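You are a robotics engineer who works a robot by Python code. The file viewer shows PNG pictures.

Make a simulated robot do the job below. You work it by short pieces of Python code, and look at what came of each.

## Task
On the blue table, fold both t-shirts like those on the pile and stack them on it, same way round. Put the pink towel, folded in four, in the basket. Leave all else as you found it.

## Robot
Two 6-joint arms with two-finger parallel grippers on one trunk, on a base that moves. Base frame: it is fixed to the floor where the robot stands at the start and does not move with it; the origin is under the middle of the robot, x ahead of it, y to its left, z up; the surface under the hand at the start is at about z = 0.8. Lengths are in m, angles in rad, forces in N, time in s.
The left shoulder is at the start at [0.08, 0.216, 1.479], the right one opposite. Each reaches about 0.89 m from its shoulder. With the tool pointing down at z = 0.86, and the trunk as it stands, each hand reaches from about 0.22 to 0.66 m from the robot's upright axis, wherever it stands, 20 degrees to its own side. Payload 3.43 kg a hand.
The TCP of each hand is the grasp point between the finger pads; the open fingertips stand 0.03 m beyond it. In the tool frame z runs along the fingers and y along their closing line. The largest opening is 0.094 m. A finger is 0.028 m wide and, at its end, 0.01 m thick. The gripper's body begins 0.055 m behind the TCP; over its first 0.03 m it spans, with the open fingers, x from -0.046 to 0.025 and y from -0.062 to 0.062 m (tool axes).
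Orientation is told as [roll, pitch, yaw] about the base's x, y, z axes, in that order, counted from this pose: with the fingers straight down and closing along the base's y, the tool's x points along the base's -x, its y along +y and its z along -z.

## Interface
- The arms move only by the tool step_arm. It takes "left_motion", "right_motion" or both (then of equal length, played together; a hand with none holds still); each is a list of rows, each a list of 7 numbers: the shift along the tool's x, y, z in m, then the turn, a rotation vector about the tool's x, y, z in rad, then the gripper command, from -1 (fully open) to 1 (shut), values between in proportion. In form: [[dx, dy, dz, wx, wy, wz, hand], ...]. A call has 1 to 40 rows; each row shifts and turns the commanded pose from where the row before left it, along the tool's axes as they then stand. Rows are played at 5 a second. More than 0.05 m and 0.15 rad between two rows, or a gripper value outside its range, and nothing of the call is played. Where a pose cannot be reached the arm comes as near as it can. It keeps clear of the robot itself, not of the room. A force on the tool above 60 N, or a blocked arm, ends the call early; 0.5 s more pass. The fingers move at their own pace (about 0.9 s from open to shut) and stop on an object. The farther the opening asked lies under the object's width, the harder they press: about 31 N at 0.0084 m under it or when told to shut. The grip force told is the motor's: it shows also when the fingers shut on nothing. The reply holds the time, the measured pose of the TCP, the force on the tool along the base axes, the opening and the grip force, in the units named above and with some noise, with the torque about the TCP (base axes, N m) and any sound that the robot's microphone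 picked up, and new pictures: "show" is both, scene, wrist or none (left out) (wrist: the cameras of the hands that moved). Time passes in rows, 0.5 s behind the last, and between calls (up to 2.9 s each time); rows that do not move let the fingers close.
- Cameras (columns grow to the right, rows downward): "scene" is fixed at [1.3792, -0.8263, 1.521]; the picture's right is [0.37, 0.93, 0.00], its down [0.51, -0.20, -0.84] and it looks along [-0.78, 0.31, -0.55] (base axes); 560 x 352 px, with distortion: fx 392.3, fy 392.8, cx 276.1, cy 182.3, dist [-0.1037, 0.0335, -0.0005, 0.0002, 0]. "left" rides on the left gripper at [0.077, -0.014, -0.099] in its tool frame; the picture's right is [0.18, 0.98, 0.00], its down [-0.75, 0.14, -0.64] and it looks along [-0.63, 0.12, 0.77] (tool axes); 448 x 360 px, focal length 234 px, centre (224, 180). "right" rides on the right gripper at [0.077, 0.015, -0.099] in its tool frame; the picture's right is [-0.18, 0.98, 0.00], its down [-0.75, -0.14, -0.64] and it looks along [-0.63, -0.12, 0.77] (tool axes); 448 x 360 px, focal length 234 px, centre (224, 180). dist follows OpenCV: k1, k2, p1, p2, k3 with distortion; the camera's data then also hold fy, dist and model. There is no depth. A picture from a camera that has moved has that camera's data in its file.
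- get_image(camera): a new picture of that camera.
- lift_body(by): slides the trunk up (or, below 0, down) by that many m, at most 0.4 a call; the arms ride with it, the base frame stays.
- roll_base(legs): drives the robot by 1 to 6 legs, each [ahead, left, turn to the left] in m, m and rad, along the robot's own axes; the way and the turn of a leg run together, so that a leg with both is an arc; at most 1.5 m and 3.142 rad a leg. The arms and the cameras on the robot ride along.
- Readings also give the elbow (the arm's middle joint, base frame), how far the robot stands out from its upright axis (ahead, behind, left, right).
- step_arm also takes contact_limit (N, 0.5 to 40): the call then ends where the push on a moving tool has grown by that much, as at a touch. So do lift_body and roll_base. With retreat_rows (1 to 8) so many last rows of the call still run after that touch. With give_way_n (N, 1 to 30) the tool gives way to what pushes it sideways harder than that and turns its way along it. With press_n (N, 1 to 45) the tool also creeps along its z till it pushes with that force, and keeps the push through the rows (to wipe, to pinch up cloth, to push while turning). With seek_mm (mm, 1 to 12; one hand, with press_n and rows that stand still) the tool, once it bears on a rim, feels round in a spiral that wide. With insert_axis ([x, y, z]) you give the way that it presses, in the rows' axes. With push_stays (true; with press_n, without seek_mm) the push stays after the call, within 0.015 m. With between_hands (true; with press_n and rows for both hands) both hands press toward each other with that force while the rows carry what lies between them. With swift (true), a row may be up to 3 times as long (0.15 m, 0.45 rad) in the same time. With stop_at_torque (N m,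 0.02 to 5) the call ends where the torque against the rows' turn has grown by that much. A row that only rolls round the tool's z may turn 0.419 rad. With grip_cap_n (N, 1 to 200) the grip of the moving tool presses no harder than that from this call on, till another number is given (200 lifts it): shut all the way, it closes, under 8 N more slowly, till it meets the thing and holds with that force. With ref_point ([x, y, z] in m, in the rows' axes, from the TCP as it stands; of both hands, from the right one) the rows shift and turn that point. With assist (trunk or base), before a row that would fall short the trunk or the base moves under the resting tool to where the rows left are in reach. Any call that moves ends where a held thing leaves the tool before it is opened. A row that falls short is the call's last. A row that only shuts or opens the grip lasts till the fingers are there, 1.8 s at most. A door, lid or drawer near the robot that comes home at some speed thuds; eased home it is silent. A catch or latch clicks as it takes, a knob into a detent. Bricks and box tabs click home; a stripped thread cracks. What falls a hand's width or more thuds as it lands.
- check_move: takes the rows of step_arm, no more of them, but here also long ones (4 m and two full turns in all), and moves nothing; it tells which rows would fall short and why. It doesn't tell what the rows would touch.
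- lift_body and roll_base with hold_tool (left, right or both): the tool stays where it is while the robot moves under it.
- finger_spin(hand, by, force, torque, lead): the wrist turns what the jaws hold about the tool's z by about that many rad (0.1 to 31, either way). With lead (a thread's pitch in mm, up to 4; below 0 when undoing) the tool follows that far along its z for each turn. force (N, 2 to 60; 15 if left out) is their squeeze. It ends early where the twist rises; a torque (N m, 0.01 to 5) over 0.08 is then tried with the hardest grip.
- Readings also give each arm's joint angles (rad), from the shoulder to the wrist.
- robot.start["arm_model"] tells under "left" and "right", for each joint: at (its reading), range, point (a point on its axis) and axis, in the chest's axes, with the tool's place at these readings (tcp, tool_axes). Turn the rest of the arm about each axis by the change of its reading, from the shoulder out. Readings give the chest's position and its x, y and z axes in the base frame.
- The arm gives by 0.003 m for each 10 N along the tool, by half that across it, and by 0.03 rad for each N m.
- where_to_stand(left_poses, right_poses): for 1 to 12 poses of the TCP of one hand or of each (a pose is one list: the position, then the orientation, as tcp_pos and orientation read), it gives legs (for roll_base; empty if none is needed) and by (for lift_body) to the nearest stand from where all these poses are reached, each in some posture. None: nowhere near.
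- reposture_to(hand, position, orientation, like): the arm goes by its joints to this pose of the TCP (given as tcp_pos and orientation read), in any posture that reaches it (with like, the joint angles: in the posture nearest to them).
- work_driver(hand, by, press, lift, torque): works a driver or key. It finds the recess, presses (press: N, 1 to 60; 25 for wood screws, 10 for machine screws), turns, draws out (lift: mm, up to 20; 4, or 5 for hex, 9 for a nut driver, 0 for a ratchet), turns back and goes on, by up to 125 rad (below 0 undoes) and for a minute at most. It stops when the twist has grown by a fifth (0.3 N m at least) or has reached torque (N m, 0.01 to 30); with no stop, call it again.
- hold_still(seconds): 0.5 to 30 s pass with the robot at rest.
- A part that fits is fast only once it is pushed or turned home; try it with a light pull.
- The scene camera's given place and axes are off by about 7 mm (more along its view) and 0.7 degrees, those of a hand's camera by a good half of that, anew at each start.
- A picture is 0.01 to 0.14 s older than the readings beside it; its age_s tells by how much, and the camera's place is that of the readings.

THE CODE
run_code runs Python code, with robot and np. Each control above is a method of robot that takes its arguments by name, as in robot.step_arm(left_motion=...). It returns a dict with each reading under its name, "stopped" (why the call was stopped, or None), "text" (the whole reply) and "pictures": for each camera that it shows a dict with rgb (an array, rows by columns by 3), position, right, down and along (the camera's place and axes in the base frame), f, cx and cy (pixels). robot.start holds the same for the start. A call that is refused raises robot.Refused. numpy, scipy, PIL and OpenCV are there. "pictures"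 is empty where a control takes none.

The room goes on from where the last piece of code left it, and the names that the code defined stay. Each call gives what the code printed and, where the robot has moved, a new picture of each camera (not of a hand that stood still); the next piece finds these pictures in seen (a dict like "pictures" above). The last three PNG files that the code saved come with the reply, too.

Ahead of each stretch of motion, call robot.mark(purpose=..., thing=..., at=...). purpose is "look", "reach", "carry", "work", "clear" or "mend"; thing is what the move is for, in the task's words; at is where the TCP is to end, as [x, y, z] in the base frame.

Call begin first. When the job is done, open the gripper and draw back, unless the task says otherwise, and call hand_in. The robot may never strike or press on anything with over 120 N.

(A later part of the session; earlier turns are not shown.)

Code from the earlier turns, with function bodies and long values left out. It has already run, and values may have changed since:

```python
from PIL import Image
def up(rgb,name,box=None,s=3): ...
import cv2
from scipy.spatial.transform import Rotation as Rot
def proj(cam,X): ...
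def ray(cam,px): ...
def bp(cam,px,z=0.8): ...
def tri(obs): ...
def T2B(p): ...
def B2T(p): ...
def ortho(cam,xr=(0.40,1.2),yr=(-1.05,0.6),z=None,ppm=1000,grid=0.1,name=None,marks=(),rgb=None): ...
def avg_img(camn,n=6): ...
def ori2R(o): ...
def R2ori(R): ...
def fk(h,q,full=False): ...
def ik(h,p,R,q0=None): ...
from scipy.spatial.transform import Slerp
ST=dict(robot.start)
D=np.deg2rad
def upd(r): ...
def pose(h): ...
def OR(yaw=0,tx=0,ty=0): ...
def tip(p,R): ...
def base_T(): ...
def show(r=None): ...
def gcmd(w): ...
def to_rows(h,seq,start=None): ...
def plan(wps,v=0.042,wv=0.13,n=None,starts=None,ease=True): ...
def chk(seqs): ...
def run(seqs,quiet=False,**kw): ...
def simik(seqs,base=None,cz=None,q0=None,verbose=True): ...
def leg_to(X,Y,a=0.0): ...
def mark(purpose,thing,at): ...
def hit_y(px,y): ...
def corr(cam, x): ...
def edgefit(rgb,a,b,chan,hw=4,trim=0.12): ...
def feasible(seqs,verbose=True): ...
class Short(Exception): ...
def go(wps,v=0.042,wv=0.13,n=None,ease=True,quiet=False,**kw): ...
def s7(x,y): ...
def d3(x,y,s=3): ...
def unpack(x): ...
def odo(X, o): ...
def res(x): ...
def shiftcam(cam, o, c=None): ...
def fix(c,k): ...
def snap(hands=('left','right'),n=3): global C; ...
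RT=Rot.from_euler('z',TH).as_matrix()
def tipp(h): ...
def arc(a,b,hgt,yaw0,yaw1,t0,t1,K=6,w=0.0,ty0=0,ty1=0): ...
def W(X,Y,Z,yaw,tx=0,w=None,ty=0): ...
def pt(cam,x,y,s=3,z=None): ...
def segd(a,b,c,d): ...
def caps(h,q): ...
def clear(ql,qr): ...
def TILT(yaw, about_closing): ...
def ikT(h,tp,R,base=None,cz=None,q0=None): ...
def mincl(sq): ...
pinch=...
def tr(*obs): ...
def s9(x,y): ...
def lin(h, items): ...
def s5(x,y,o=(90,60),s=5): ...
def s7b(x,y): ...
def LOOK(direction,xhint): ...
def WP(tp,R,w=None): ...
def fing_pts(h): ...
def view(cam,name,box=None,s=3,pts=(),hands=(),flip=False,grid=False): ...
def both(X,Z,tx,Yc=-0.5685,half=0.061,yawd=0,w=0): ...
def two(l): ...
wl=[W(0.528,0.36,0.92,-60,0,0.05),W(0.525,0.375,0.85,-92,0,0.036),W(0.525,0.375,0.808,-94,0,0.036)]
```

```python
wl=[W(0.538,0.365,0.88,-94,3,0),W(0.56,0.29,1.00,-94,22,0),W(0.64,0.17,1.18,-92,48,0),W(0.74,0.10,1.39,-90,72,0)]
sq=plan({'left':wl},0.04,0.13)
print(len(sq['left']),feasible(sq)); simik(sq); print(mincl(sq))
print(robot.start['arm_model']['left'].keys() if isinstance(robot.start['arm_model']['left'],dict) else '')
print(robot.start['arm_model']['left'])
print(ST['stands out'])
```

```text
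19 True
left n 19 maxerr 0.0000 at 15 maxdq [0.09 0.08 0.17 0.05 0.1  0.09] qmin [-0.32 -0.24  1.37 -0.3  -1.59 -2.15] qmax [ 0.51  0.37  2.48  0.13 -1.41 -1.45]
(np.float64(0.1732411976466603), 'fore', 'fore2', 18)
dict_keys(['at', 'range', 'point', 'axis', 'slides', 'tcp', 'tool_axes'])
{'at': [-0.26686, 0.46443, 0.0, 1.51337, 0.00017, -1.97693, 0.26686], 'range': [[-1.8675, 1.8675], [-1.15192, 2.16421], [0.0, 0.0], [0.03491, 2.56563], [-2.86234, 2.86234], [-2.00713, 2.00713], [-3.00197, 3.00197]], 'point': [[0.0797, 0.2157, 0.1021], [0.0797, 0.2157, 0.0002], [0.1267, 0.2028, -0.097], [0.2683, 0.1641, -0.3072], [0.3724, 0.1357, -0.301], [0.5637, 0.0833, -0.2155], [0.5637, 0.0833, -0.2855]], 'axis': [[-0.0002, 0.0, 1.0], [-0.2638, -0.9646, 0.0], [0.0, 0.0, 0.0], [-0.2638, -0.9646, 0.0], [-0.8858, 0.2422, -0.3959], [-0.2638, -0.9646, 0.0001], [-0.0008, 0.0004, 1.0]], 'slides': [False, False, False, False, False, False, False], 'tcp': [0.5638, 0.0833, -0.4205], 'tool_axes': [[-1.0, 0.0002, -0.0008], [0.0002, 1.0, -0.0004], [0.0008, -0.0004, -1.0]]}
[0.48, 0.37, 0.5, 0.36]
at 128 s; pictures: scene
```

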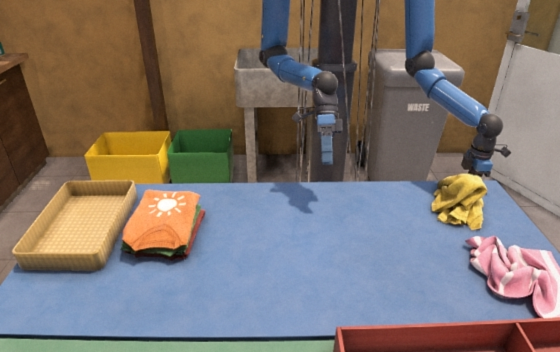

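```python
def RZ(a): return Rot.from_euler('z',D(a)).as_matrix()
def WR(X,Y,Z,yaw,tx,head,w=None): return WP([X,Y,Z],RZ(head)@OR(yaw,tx),w)
wr=[WR(0.583,-0.11,0.95,82,40,2,0.06),WR(0.585,-0.11,0.97,85,50,8,0.06),WR(0.59,-0.105,1.0,88,62,15,0.06),WR(0.60,-0.10,1.03,90,75,22,0.06)]
sq=plan({'left':wl,'right':wr},0.04,0.13)
print(len(sq['left']),feasible(sq)); simik(sq); print(mincl(sq))
if feasible(sq):
    mark('work','yellow t-shirt',(0.72,0.10,1.40))
    run(sq)
    snap(); view('scene','s.png',s=2.5); view('right','r.png',s=2.5); view('left','l.png',s=2)
```

```text
19 True
left n 19 maxerr 0.0000 at 15 maxdq [0.09 0.08 0.17 0.05 0.1  0.09] qmin [-0.32 -0.24  1.37 -0.3  -1.59 -2.15] qmax [ 0.51  0.37  2.48  0.13 -1.41 -1.45]
right n 19 maxerr 0.0000 at 10 maxdq [0.02 0.02 0.01 0.23 0.07 0.24] qmin [-0.5  -0.48  1.92 -0.37 -1.08 -2.24] qmax [-0.27 -0.28  1.98  0.65 -0.18 -0.87]
(np.float64(0.22178530227714557), 'fore', 'body', 18)
left tcp [0.7112 0.0982 1.3953] tip [0.7397 0.0984 1.386 ] z [ 0.95  0.01 -0.31] y [ 0.31 -0.01  0.95] F [ 1.2  0.6 -1.8] w 0.004 g 7.0 q [-0.34  0.36  0.    2.4  -0.32 -1.52 -1.45]
right tcp [ 0.574  -0.1108  1.0375] tip [ 0.6009 -0.1     1.0297] z [ 0.9   0.36 -0.26] y [-0.24 -0.1  -0.97] F [ 0.7 -0.8 -0.7] w 0.0597 g 0.1 q [-0.27 -0.48  0.    1.93  0.63 -0.18 -2.23]
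t 132.2 base [ 0.1377 -0.0172  0.001 ] chest z 1.5039 stopped None
>> ["left joints allow a turn about the tool's z of: [1.571, -4.363]", "right joints allow a turn about the tool's z of: [5.236, -0.873]"]
at 133 s; pictures: scene, right, left, s.png, r.png, l.png
```

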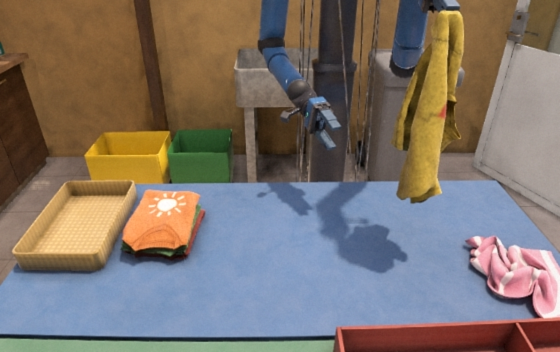

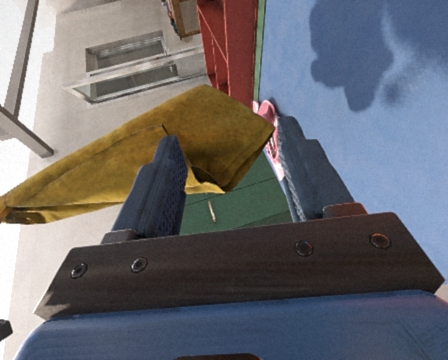

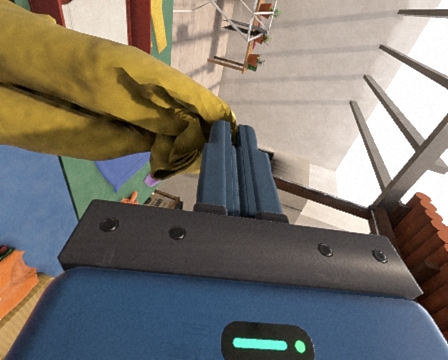

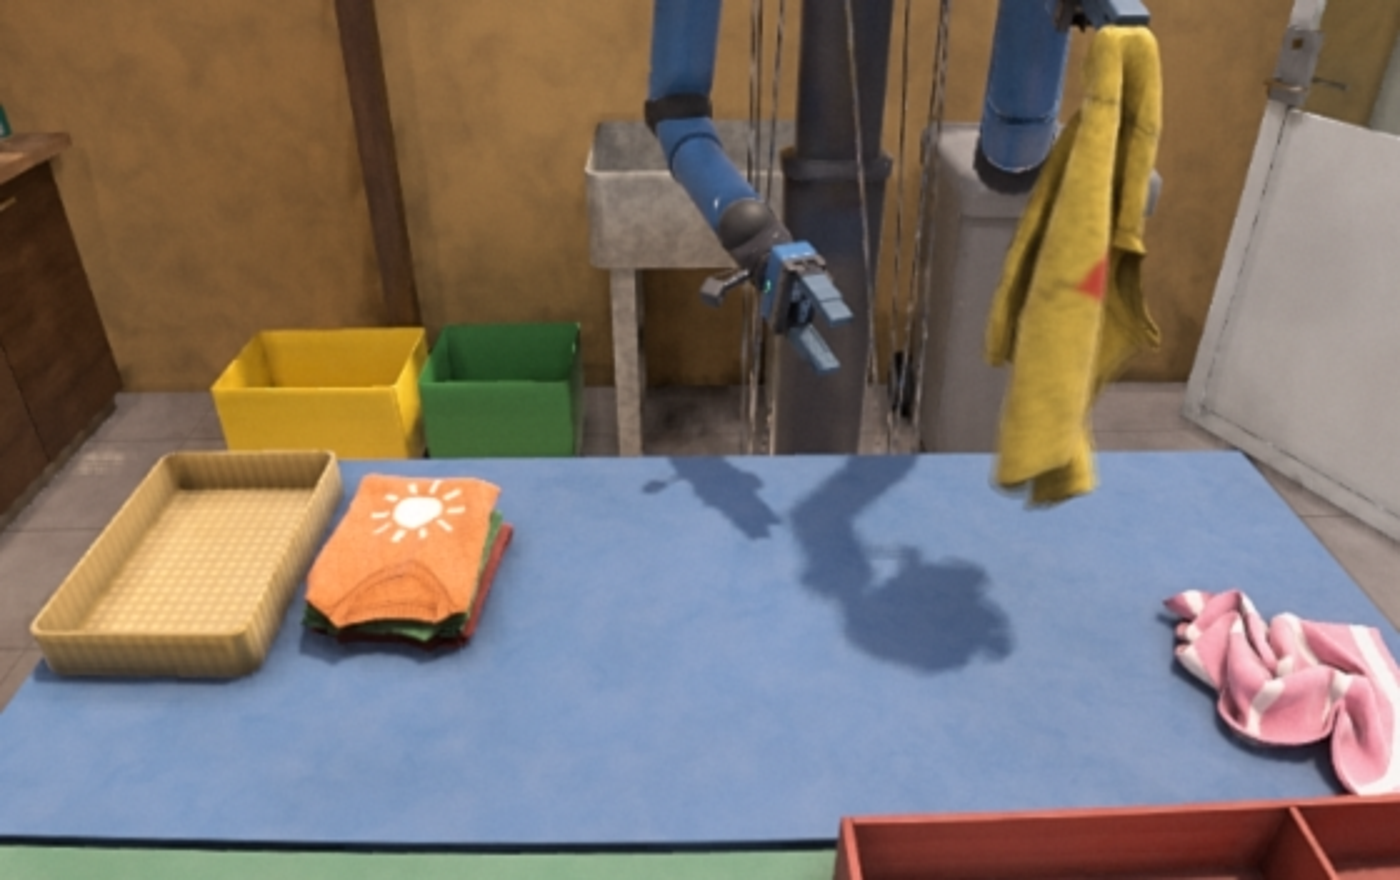

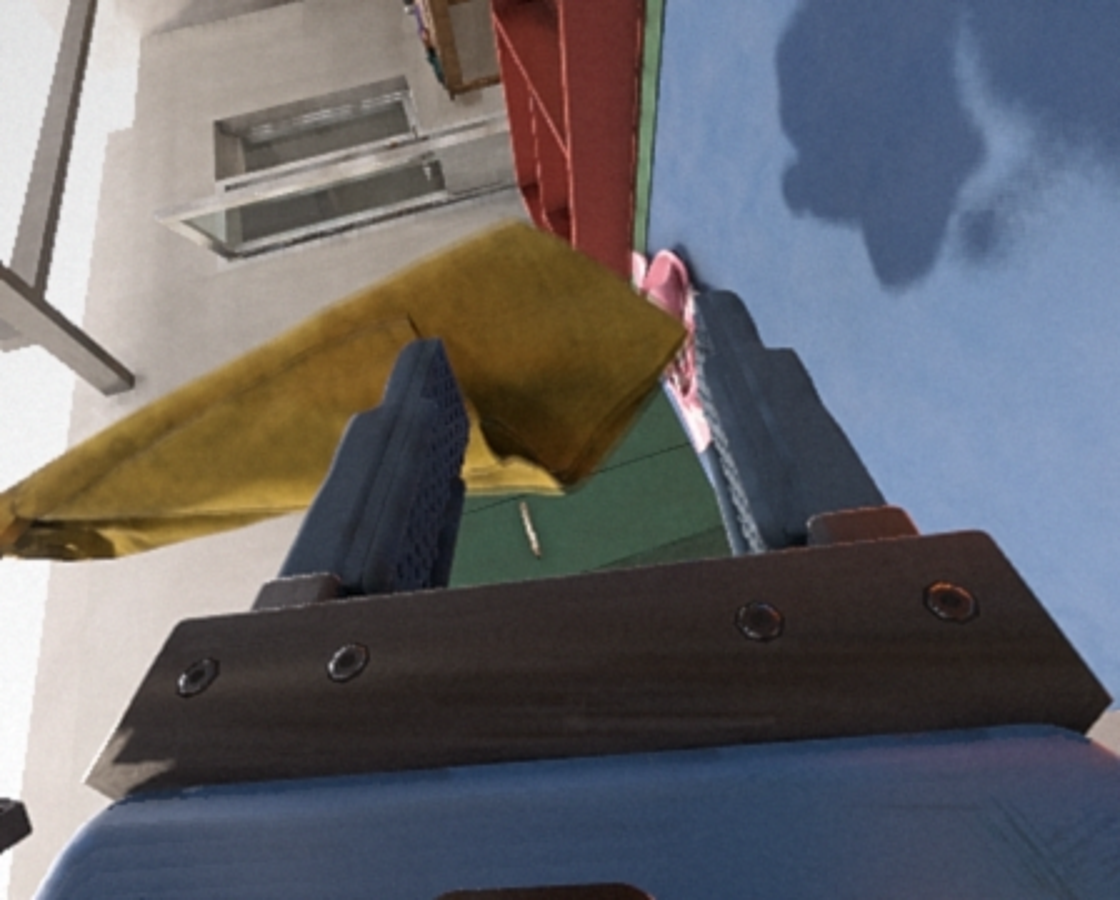

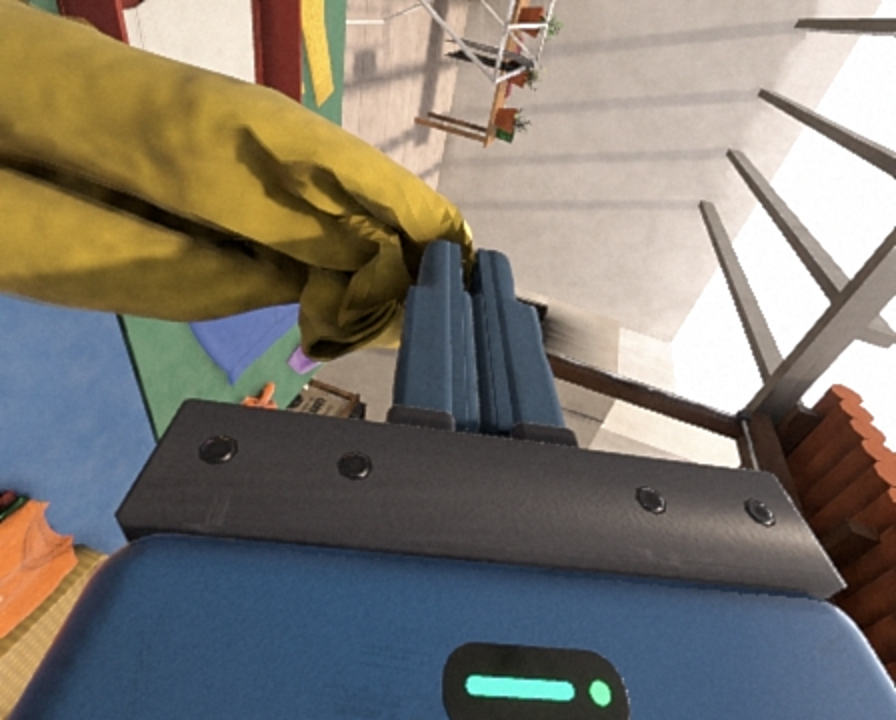

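```python
snap(n=5)
view('scene','s.png',box=(370,0,490,215),s=6)
def gam(c,g=0.6): 
    c=dict(c); c['rgb']=255*(np.asarray(c['rgb'])/255.)**g; return c
view(gam(C['right']),'r.png',box=(0,50,320,250),s=4.5)
view(gam(C['left'],0.8),'l.png',box=(0,0,280,220),s=4)
```

```text
at 137 s; pictures: s.png, r.png, l.png
```

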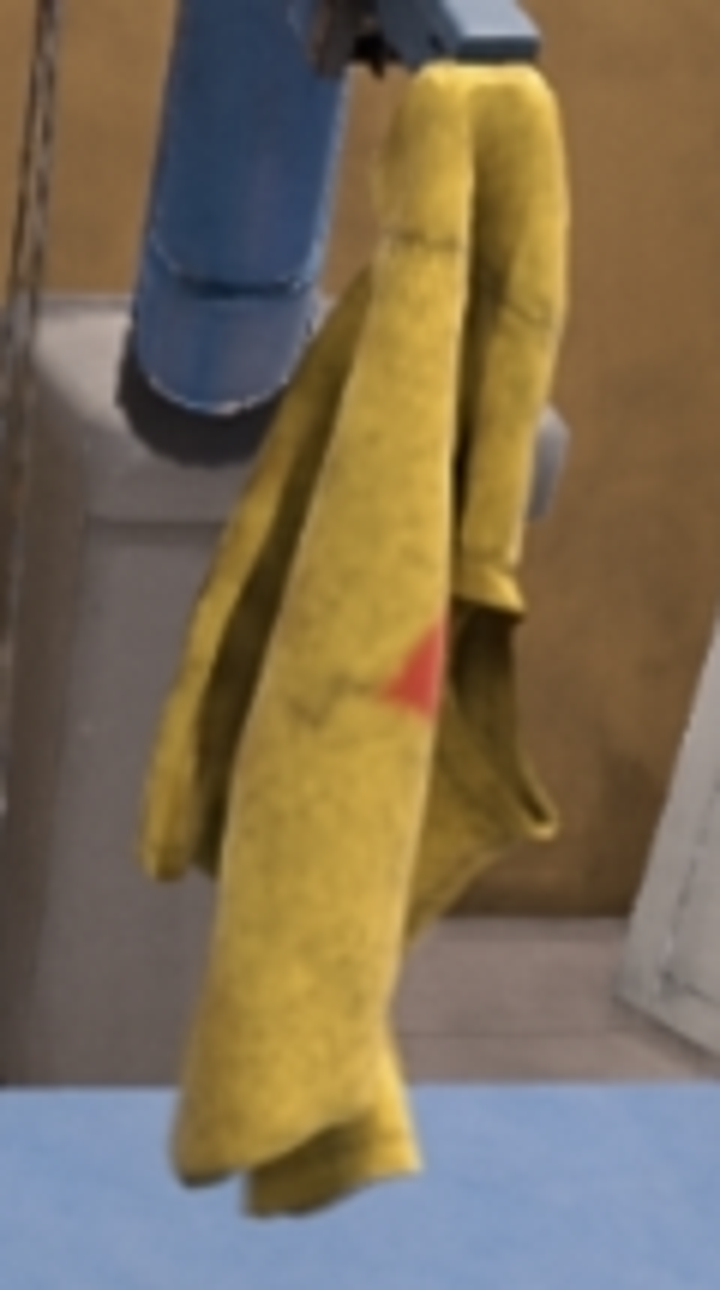

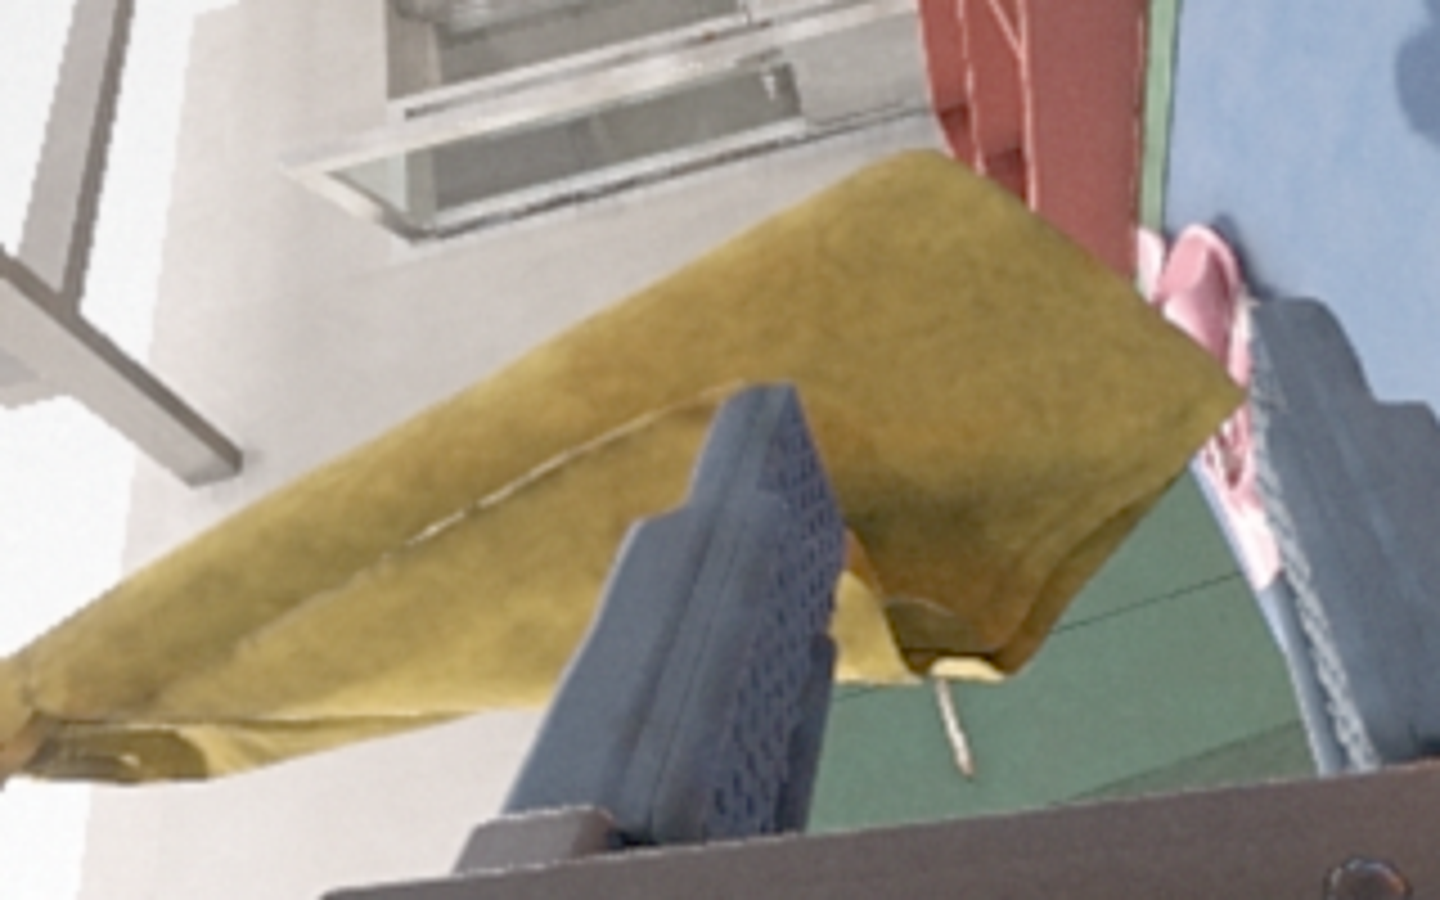

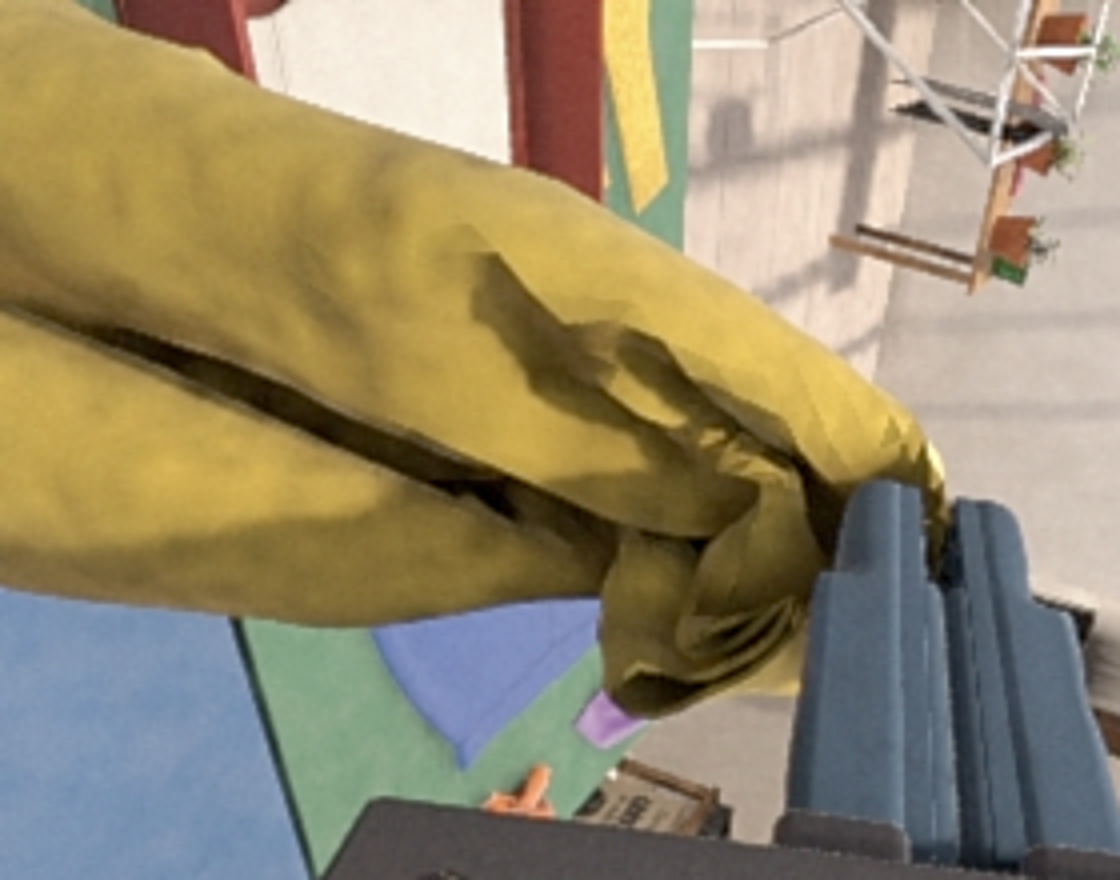

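```python
S=lambda x,y:('scene',(370+x/6,y/6)); Rr=lambda x,y:('right',(x/4.5,50+y/4.5))
sp={'lowA':(190,1180),'lowB':(260,1215),'lowC':(420,1170),'side':(160,878),'colT':(520,610),'colB':(550,835)}
rp={'low':(1240,400),'far':(920,150),'col2':(1005,675),'col1':(915,665),'near':(745,385)}
for a in sp:
    for b in rp:
        X,e=tr(S(*sp[a]),Rr(*rp[b]))
        if np.max(np.abs(e))<0.015: print(a,b,X,e)
print(B2T(C['right']['position']),B2T(C['scene']['position']))
```

```text
lowA low [0.7232 0.0768 0.9207] [0.0031 0.0031]
lowA far [0.8365 0.0316 1.0006] [0.0036 0.0036]
lowB low [0.7405 0.1038 0.9113] [0.0008 0.0008]
lowB far [0.8598 0.0514 0.9985] [0.0017 0.0017]
side col2 [0.6442 0.066  1.0308] [0.003 0.003]
side col1 [0.658  0.0612 1.0476] [0.0116 0.0116]
side near [0.7466 0.0293 1.0821] [0.001 0.001]
colB col1 [0.7172 0.2028 1.072 ] [0.0119 0.0119]
[ 0.51350058 -0.21864811  1.05187658] [ 1.57237078 -0.26477959  1.51224416]
at 137 s; pictures: none, as the robot has not moved
```

```python
cr=fix(avg_img('right',10),'right'); cs=fix(avg_img('scene',10),'scene')
def enh(c,box,s,name,rot=0,clip=3.0):
    a=np.asarray(c['rgb']).astype(np.float32)[box[1]:box[3],box[0]:box[2]]
    a=cv2.resize(a,None,fx=s,fy=s,interpolation=cv2.INTER_CUBIC).clip(0,255).astype(np.uint8)
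    lab=cv2.cvtColor(a,cv2.COLOR_RGB2LAB); lab[...,0]=cv2.createCLAHE(clip,(5,5)).apply(lab[...,0])
    im=Image.fromarray(cv2.cvtColor(lab,cv2.COLOR_LAB2RGB))
    if rot: im=im.rotate(rot,expand=True)
    im.save(name)
enh(cr,(0,70,300,240),4.5,'r.png',rot=-90,clip=5)
enh(cs,(380,0,480,215),6,'s.png',clip=4)
C['right']=cr; C['scene']=cs
```

```text
at 137 s; pictures: r.png, s.png
```

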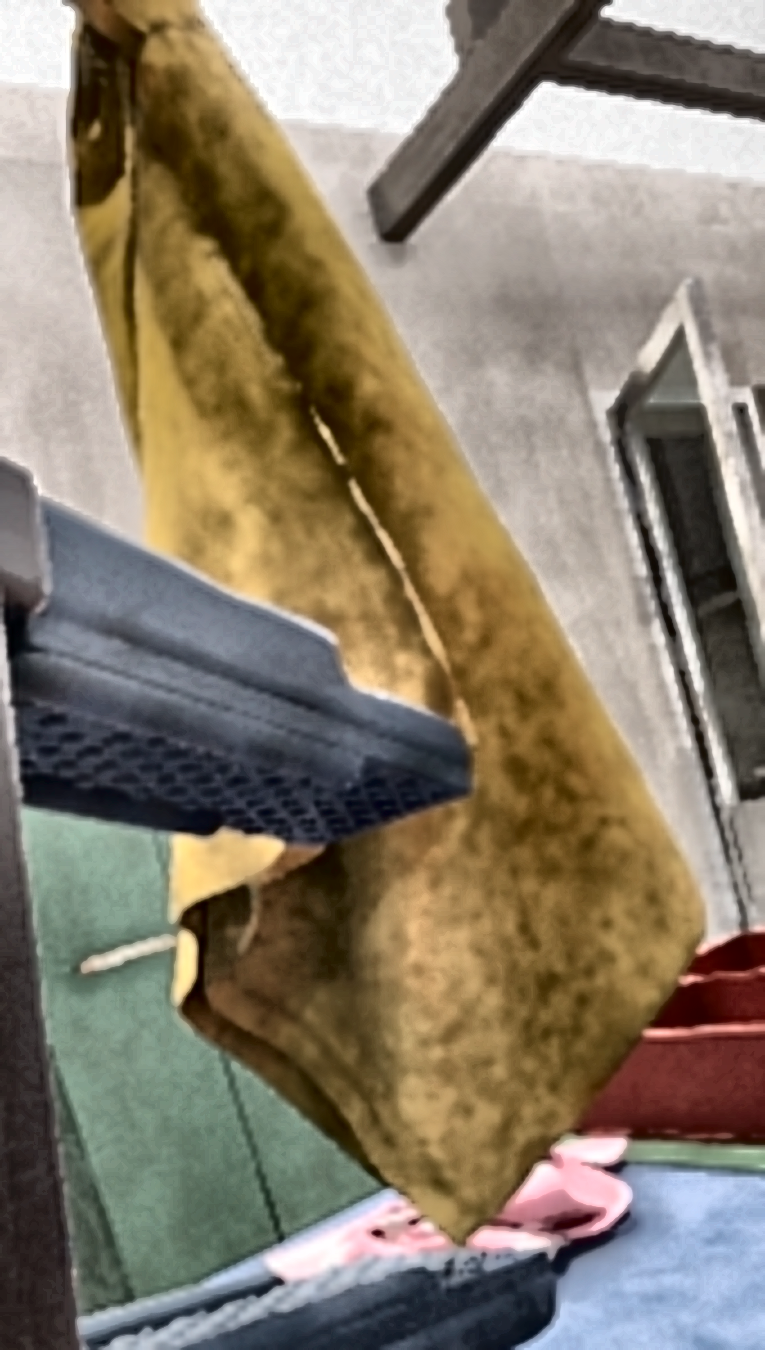

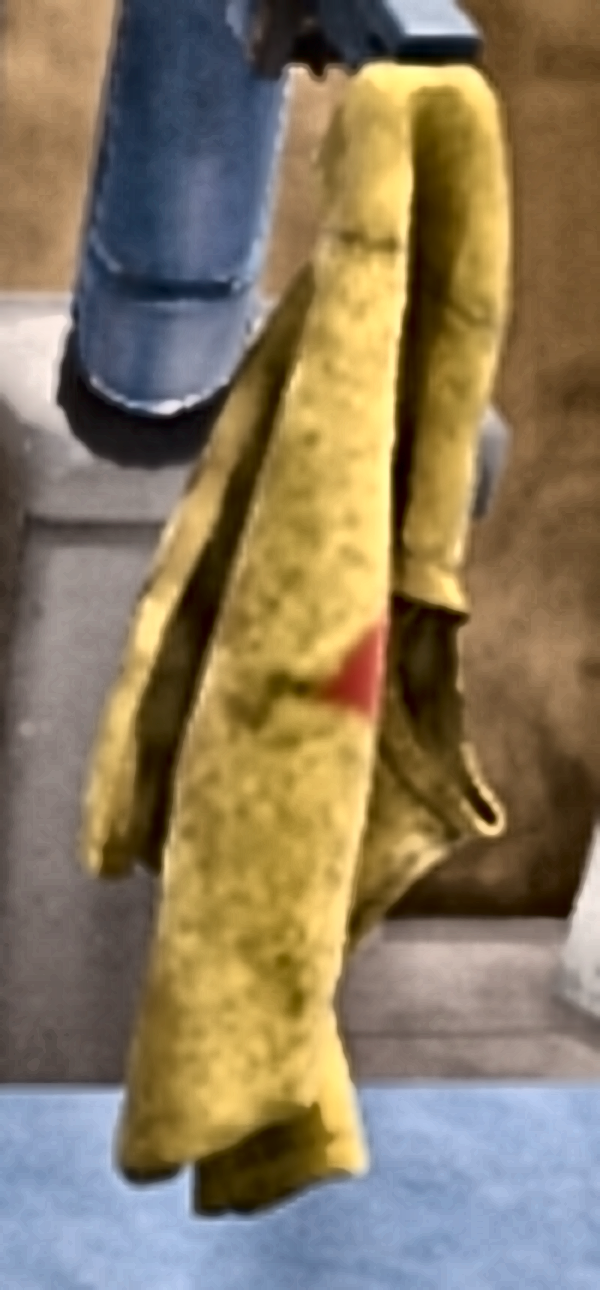

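```python
Rg=OR(90,0,72)
print(Rg.round(2))
cn=np.array([0.747,0.03,1.085]); zt=np.array([0,np.sin(D(72)),-np.cos(D(72))])
R0r=pose('right')[1]; Rm=Slerp([0,1],Rot.from_matrix([R0r,Rg]))(0.6).as_matrix()
wr=[WP([0.685,-0.09,1.085],Rm,0.055),WP(cn-0.055*zt+[-0.003,0,0.012],Rg,0.055)]
sq=plan({'right':wr},0.04,0.14)
print(len(sq['right']),feasible(sq)); simik(sq); print(mincl(sq))
# later steps, simulated
wr2=wr+[WP(cn+0.025*zt+[0,0,0.012],Rg,0.055),W(0.72,-0.08,1.16,90,20,0,45),W(0.70,-0.22,1.20,90,45,0,8)]
sq2=plan({'right':wr2},0.04,0.14); print(feasible(sq2)); simik(sq2)
```

```text
[[-0.   -1.    0.  ]
 [-0.31  0.    0.95]
 [-0.95  0.   -0.31]]
13 True
right n 13 maxerr 0.0000 at 6 maxdq [0.09 0.09 0.16 0.06 0.23 0.08] qmin [-0.22 -0.45  1.13  0.68 -1.61 -2.23] qmax [ 0.11  0.5   2.01  1.26 -0.31 -1.52]
(np.float64(0.22181951795252616), 'fore', 'body', 0)
True
right n 25 maxerr 0.0000 at 6 maxdq [0.09 0.1  0.24 0.13 0.23 0.1 ] qmin [-0.22 -0.45  1.    0.16 -1.74 -2.24] qmax [ 0.11  0.53  2.3   1.26 -0.31 -1.31]
at 137 s; pictures: scene
```

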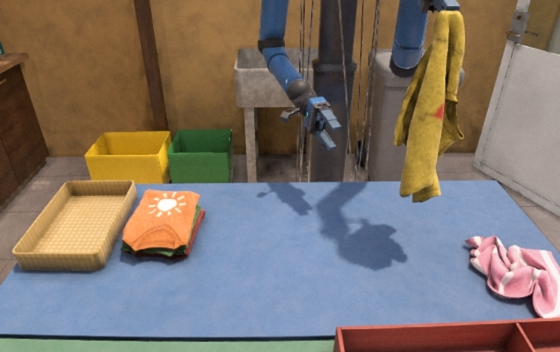

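```python
C_old=dict(C)
mark('reach','yellow t-shirt hem corner',cn)
run(sq)
snap(hands=('right',),n=5)
view('scene','s.png',box=(330,0,490,215),s=6,pts=[cn])
view(gam(C['right'],0.75),'r.png',s=3,pts=[cn])
```

```text
left tcp [0.7111 0.0981 1.3951] tip [0.7396 0.0983 1.3858] z [ 0.95  0.01 -0.31] y [ 0.31 -0.01  0.95] F [ 1.5  0.6 -1.4] w 0.004 g 6.9 q [-0.34  0.36  0.    2.4  -0.32 -1.52 -1.45]
right tcp [ 0.7443 -0.0506  1.1232] tip [ 0.7441 -0.022   1.114 ] z [-0.01  0.95 -0.31] y [-1.   -0.01  0.01] F [ 1.3 -1.2  0.2] w 0.0568 g 0.1 q [ 0.03  0.5   0.    1.14  1.26 -1.62 -1.51]
t 140.4 base [ 0.1377 -0.0172  0.001 ] chest z 1.5039 stopped None
>> ["right joints allow a turn about the tool's z of: [4.538, -1.396]"]
at 140 s; pictures: scene, right, s.png, r.png
```

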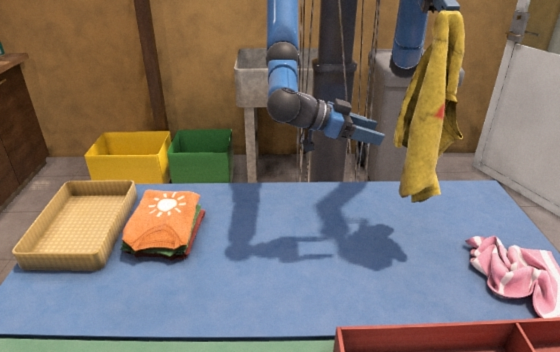

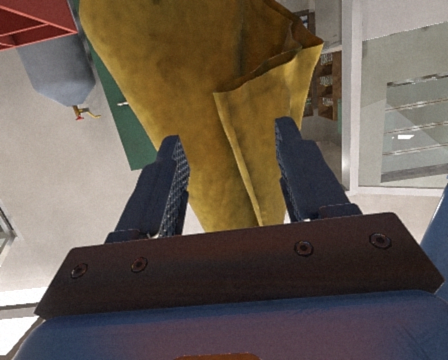

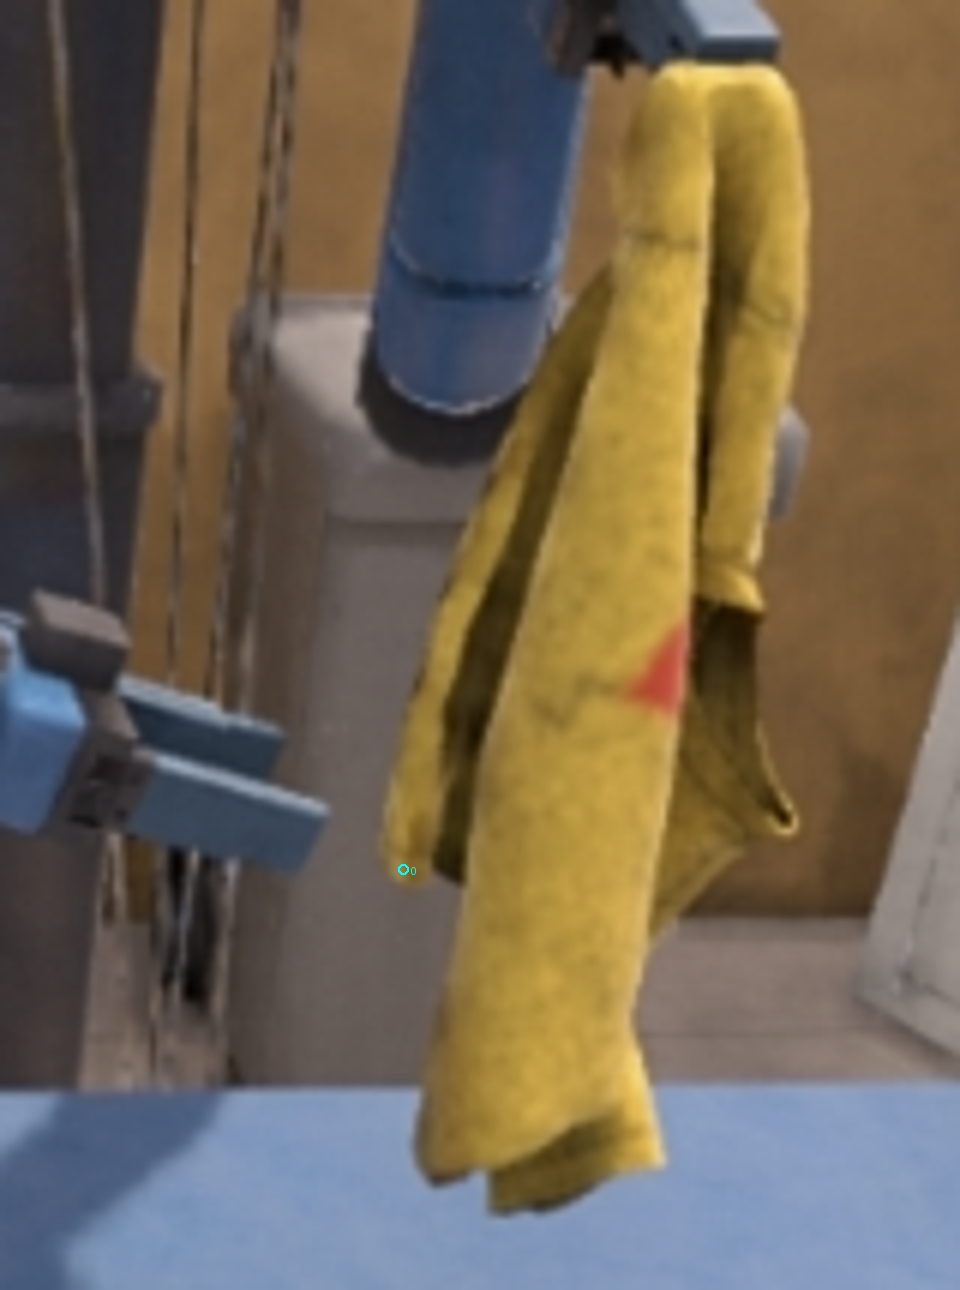

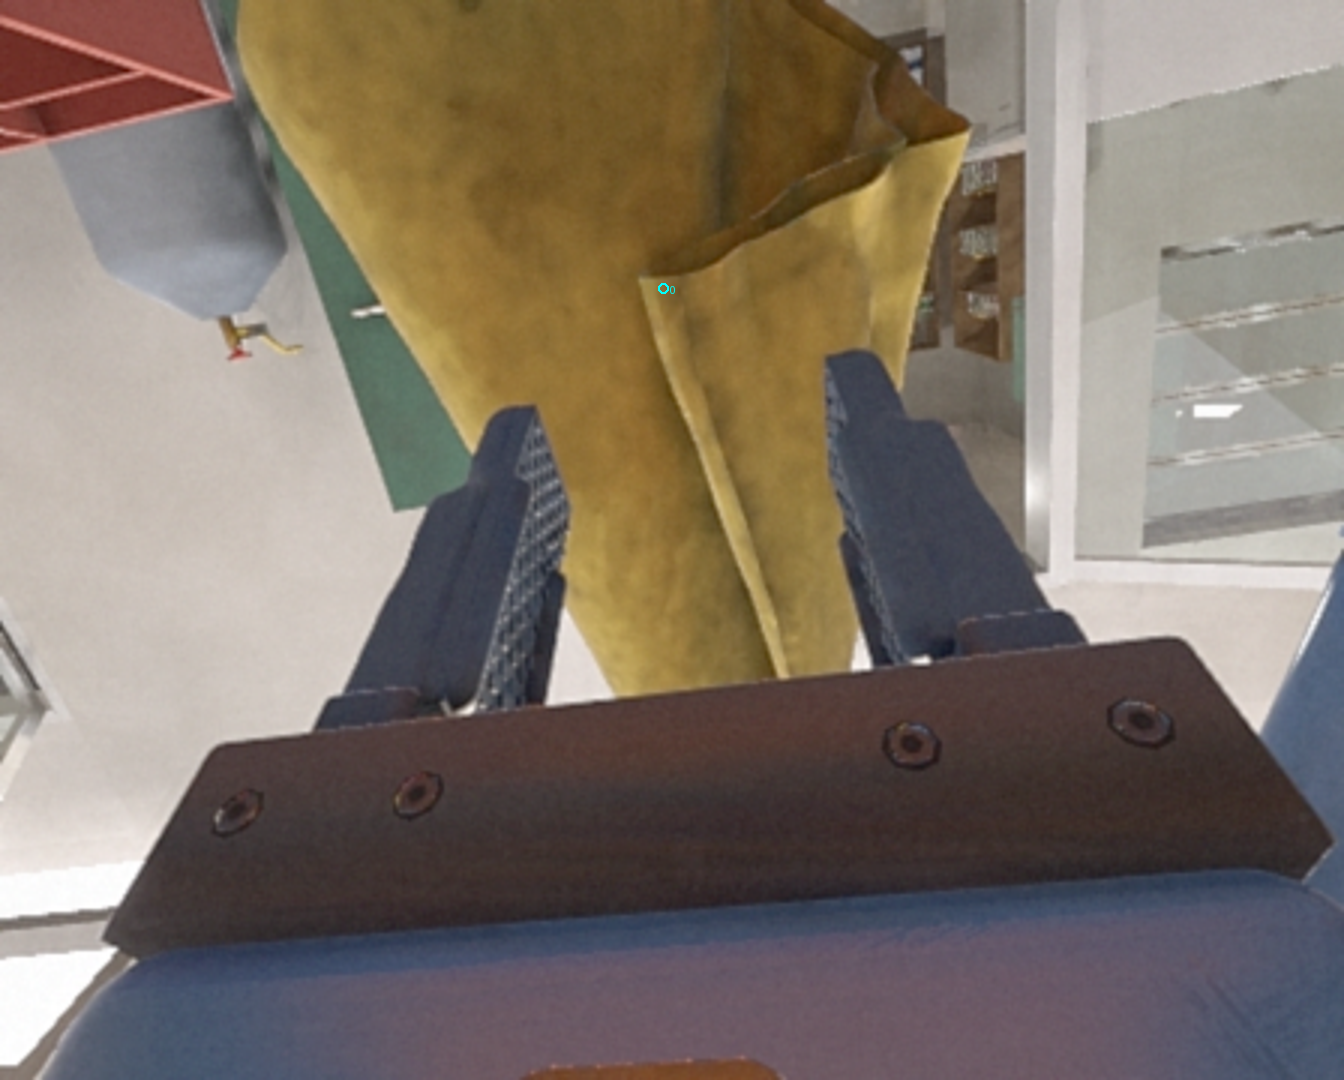

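```python
Ro=lambda x,y:(C_old['right'],(x/4.5,50+y/4.5)); Rn=lambda x,y:('right',(x/3,y/3)); Sn=lambda x,y:('scene',(330+x/6,y/6))
print(tr(Rn(640,277),Sn(405,880)), tr(Rn(640,277),Sn(405,880),Ro(745,385)))
print(tr(Rn(968,128),Ro(915,670)),tr(Rn(968,128),Ro(1005,675)),tr(Rn(890,175),Ro(845,560)), tr(Rn(880,50),Ro(1005,675)))
print('far',tr(Rn(240,50),Ro(920,150)))
print('seam',tr(Rn(700,450),Sn(415,700)),tr(Rn(740,560),Sn(460,570)))
```

```text
(array([0.752 , 0.0296, 1.0818]), array([0.0009, 0.0009])) (array([0.7506, 0.0312, 1.0821]), array([0.0022, 0.0012, 0.0024]))
(array([0.6553, 0.0705, 1.0585]), array([0.0001, 0.0001])) (array([0.6506, 0.0852, 1.0447]), array([0.0124, 0.0124])) (array([0.6838, 0.0446, 1.0683]), array([0.0003, 0.0003])) (array([0.6673, 0.119 , 1.0279]), array([0.0023, 0.0023]))
far (array([0.848 , 0.0454, 1.0046]), array([0.0035, 0.0035]))
seam (array([0.7391, 0.0302, 1.141 ]), array([0.0124, 0.0124])) (array([0.7316, 0.0457, 1.1881]), array([0.0161, 0.0161]))
at 140 s; pictures: none, as the robot has not moved
```

```python
wl=[WR(0.783,0.094,1.386,-90,72,-48,0)]
Rg2=RZ(10)@Rg
wr=[WP([0.747,-0.018,1.110],Rg2,0.046)]
sq=plan({'left':wl,'right':wr},0.03,0.10)
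print(len(sq['left']),feasible(sq)); simik(sq); print(mincl(sq))
if feasible(sq):
    run(sq)
```

```text
10 True
left n 10 maxerr 0.0000 at 1 maxdq [0.07 0.03 0.07 0.16 0.02 0.07] qmin [-0.29  0.36  2.03 -0.23 -1.55 -2.04] qmax [ 0.15  0.54  2.4   0.91 -1.48 -1.49]
right n 10 maxerr 0.0000 at 9 maxdq [0.   0.02 0.04 0.   0.01 0.02] qmin [ 0.01  0.52  0.82  1.24 -1.72 -1.7 ] qmax [ 0.02  0.67  1.1   1.26 -1.63 -1.53]
(np.float64(0.24180229416234236), 'body', 'body', 0)
left tcp [0.7643 0.1155 1.3956] tip [0.7833 0.0942 1.3864] z [ 0.63 -0.71 -0.31] y [ 0.2  -0.23  0.95] F [ 2.9  0.5 -2.7] w 0.004 g 6.4 q [ 0.14  0.54  0.    2.03  0.92 -1.54 -2.04]
right tcp [ 0.7521 -0.0457  1.1191] tip [ 0.7474 -0.0176  1.1097] z [-0.16  0.94 -0.31] y [-0.99 -0.17 -0.01] F [ 0.7 -0.7  0.3] w 0.0475 g 0.0 q [ 0.02  0.65  0.    0.87  1.24 -1.72 -1.68]
t 142.9 base [ 0.1377 -0.0172  0.001 ] chest z 1.5039 stopped None
>> ["left joints allow a turn about the tool's z of: [0.873, -4.887]", "right joints allow a turn about the tool's z of: [4.712, -1.222]"]
at 143 s; pictures: scene, right, left
```

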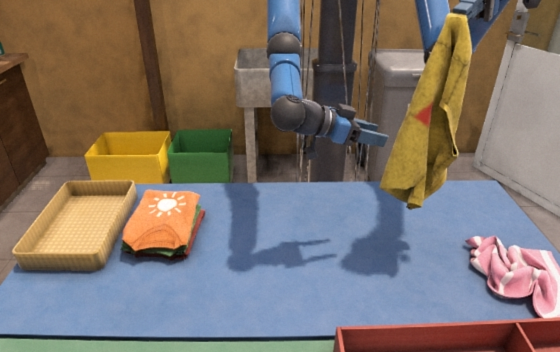

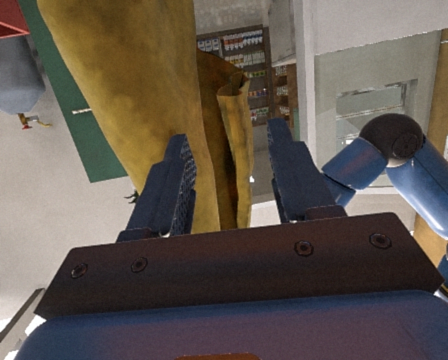

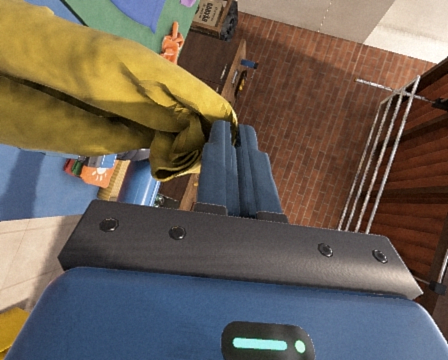

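```python
snap(hands=('right',),n=4)
a=robot.get_image(camera='right')['pictures']['right']['rgb'].astype(float); print(np.abs(a-C['right']['rgb']).mean())
cpred=np.array([0.742,0.044,1.082])
view('scene','s.png',box=(330,0,490,215),s=6,pts=[cpred])
view(gam(C['right'],0.7),'r.png',s=5,box=(100,0,350,240),pts=[cpred])
```

```text
4.965319113756614
at 144 s; pictures: s.png, r.png
```

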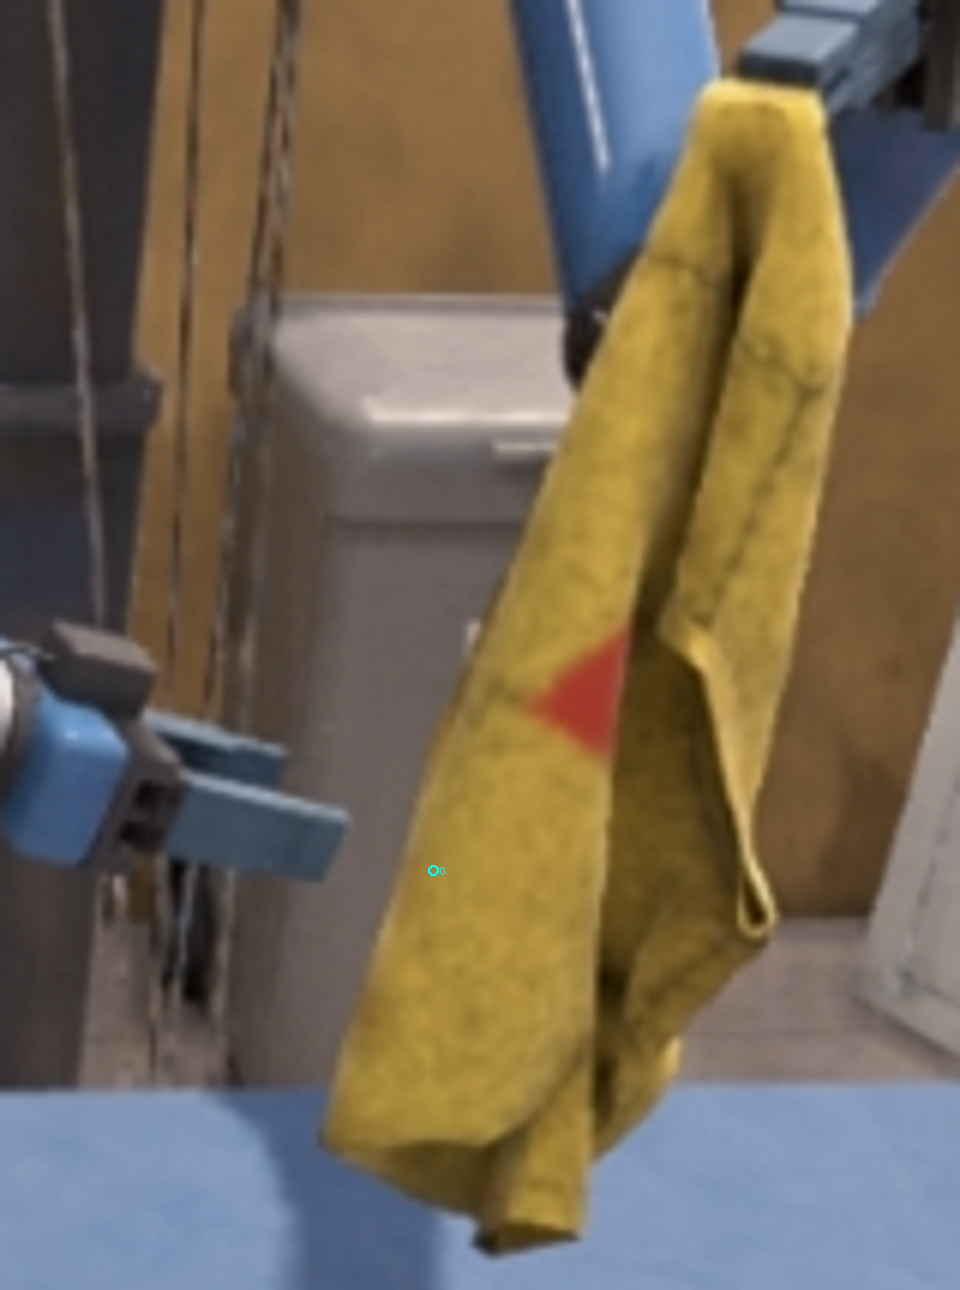

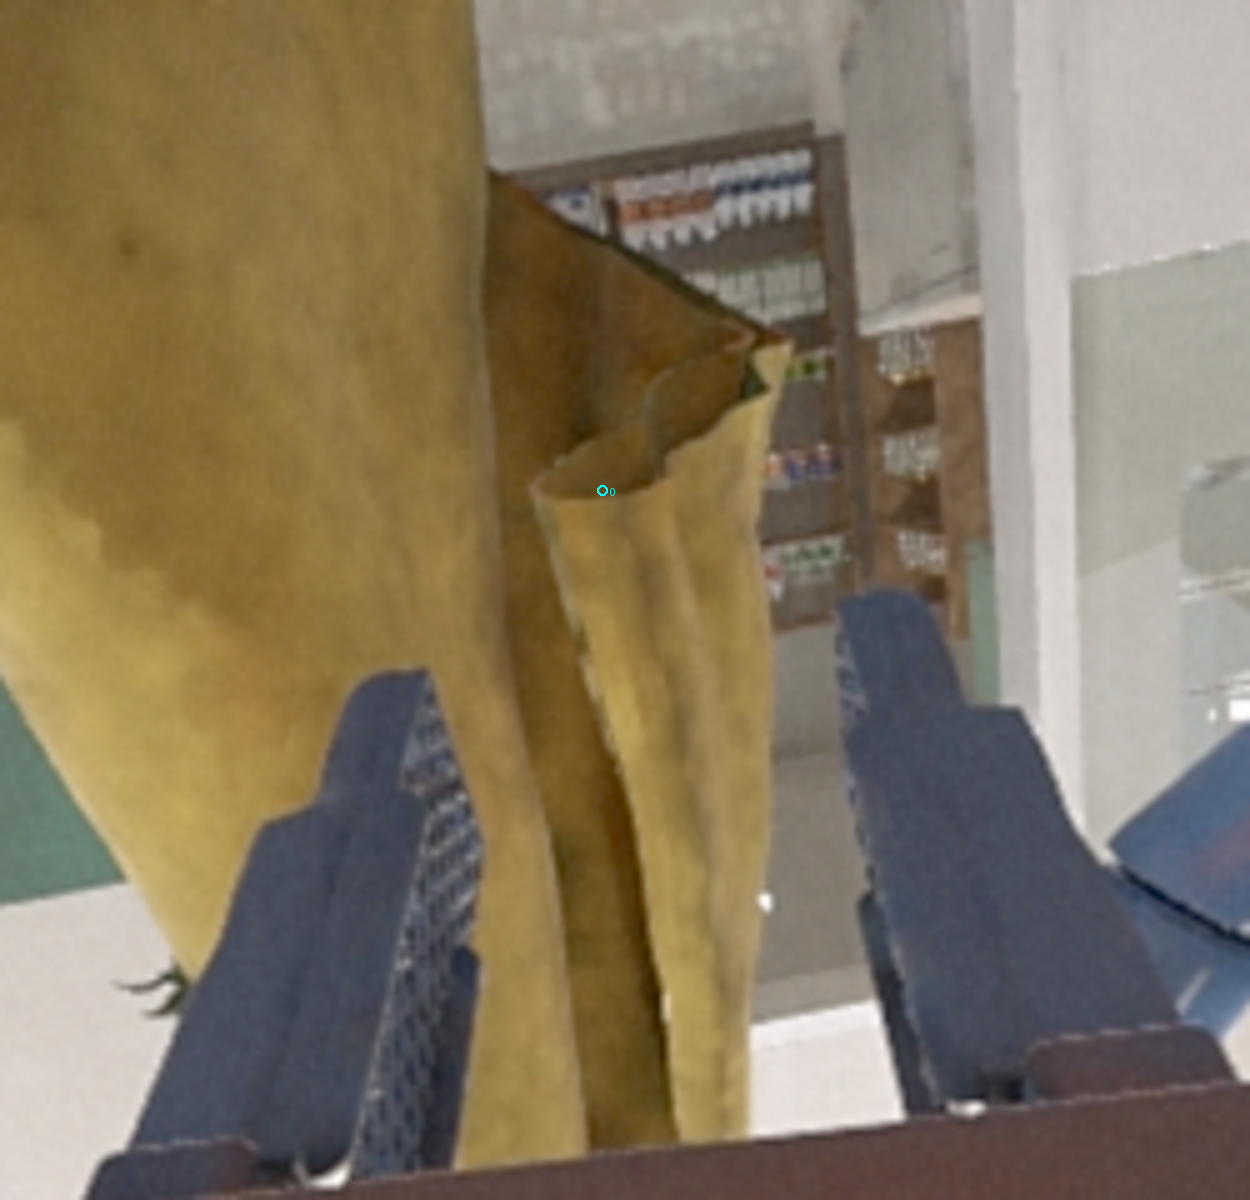

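```python
def ray(cam,px):
    c=C[cam] if isinstance(cam,str) else cam
    o=B2T(c['position']); a=B2T(bp(c,px,o[2]+0.1)); b=B2T(bp(c,px,o[2]-0.1)); d=(a-o); d/=np.linalg.norm(d)
    if d@(RT.T@np.asarray(c['along']))<0: d=-d
    return o,d
for px,z in [((535,485),1.082),((770,390),1.068),((790,340),1.058)]:
    o,d=ray('right',(100+px[0]/5,px[1]/5)); print(o.round(3),d.round(3),(o+d*(z-o[2])/d[2]).round(4))
# rigid prediction
Rr_=RZ(-48); ax0=np.array([0.7396,0.0983,0]); ax1=np.array([0.7833,0.0942,0])
for P in ([0.751,0.030,1.082],[0.684,0.045,1.068],[0.655,0.07,1.058],[0.848,0.045,1.005]):
    print((Rr_@(np.array(P)-ax0)+ax1).round(3))
for px in [(490,300),(500,600),(570,1000)]:
    o,d=ray('right',(100+px[0]/5,px[1]/5)); print([(o+d*(y-o[1])/d[1]).round(3) for y in (0.03,0.06)])
```

```text
Traceback (most recent call last):
  File "code2", line 23, in bp
    d=ray(cam,px); t=(z-cam['position'][2])/d[2]; return cam['position']+t*d
  File "code67", line 4, in ray
    o=B2T(c['position']); a=B2T(bp(c,px,o[2]+0.1)); b=B2T(bp(c,px,o[2]-0.1)); d=(a-o); d/=np.linalg.norm(d)
                                ~~^^^^^^^^^^^^^^^
  File "code2", line 23, in bp
    d=ray(cam,px); t=(z-cam['position'][2])/d[2]; return cam['position']+t*d
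  File "code67", line 4, in ray
    o=B2T(c['position']); a=B2T(bp(c,px,o[2]+0.1)); b=B2T(bp(c,px,o[2]-0.1)); d=(a-o); d/=np.linalg.norm(d)
RecursionError: maximum recursion depth exceeded
at 144 s; pictures: none, as the robot has not moved
```

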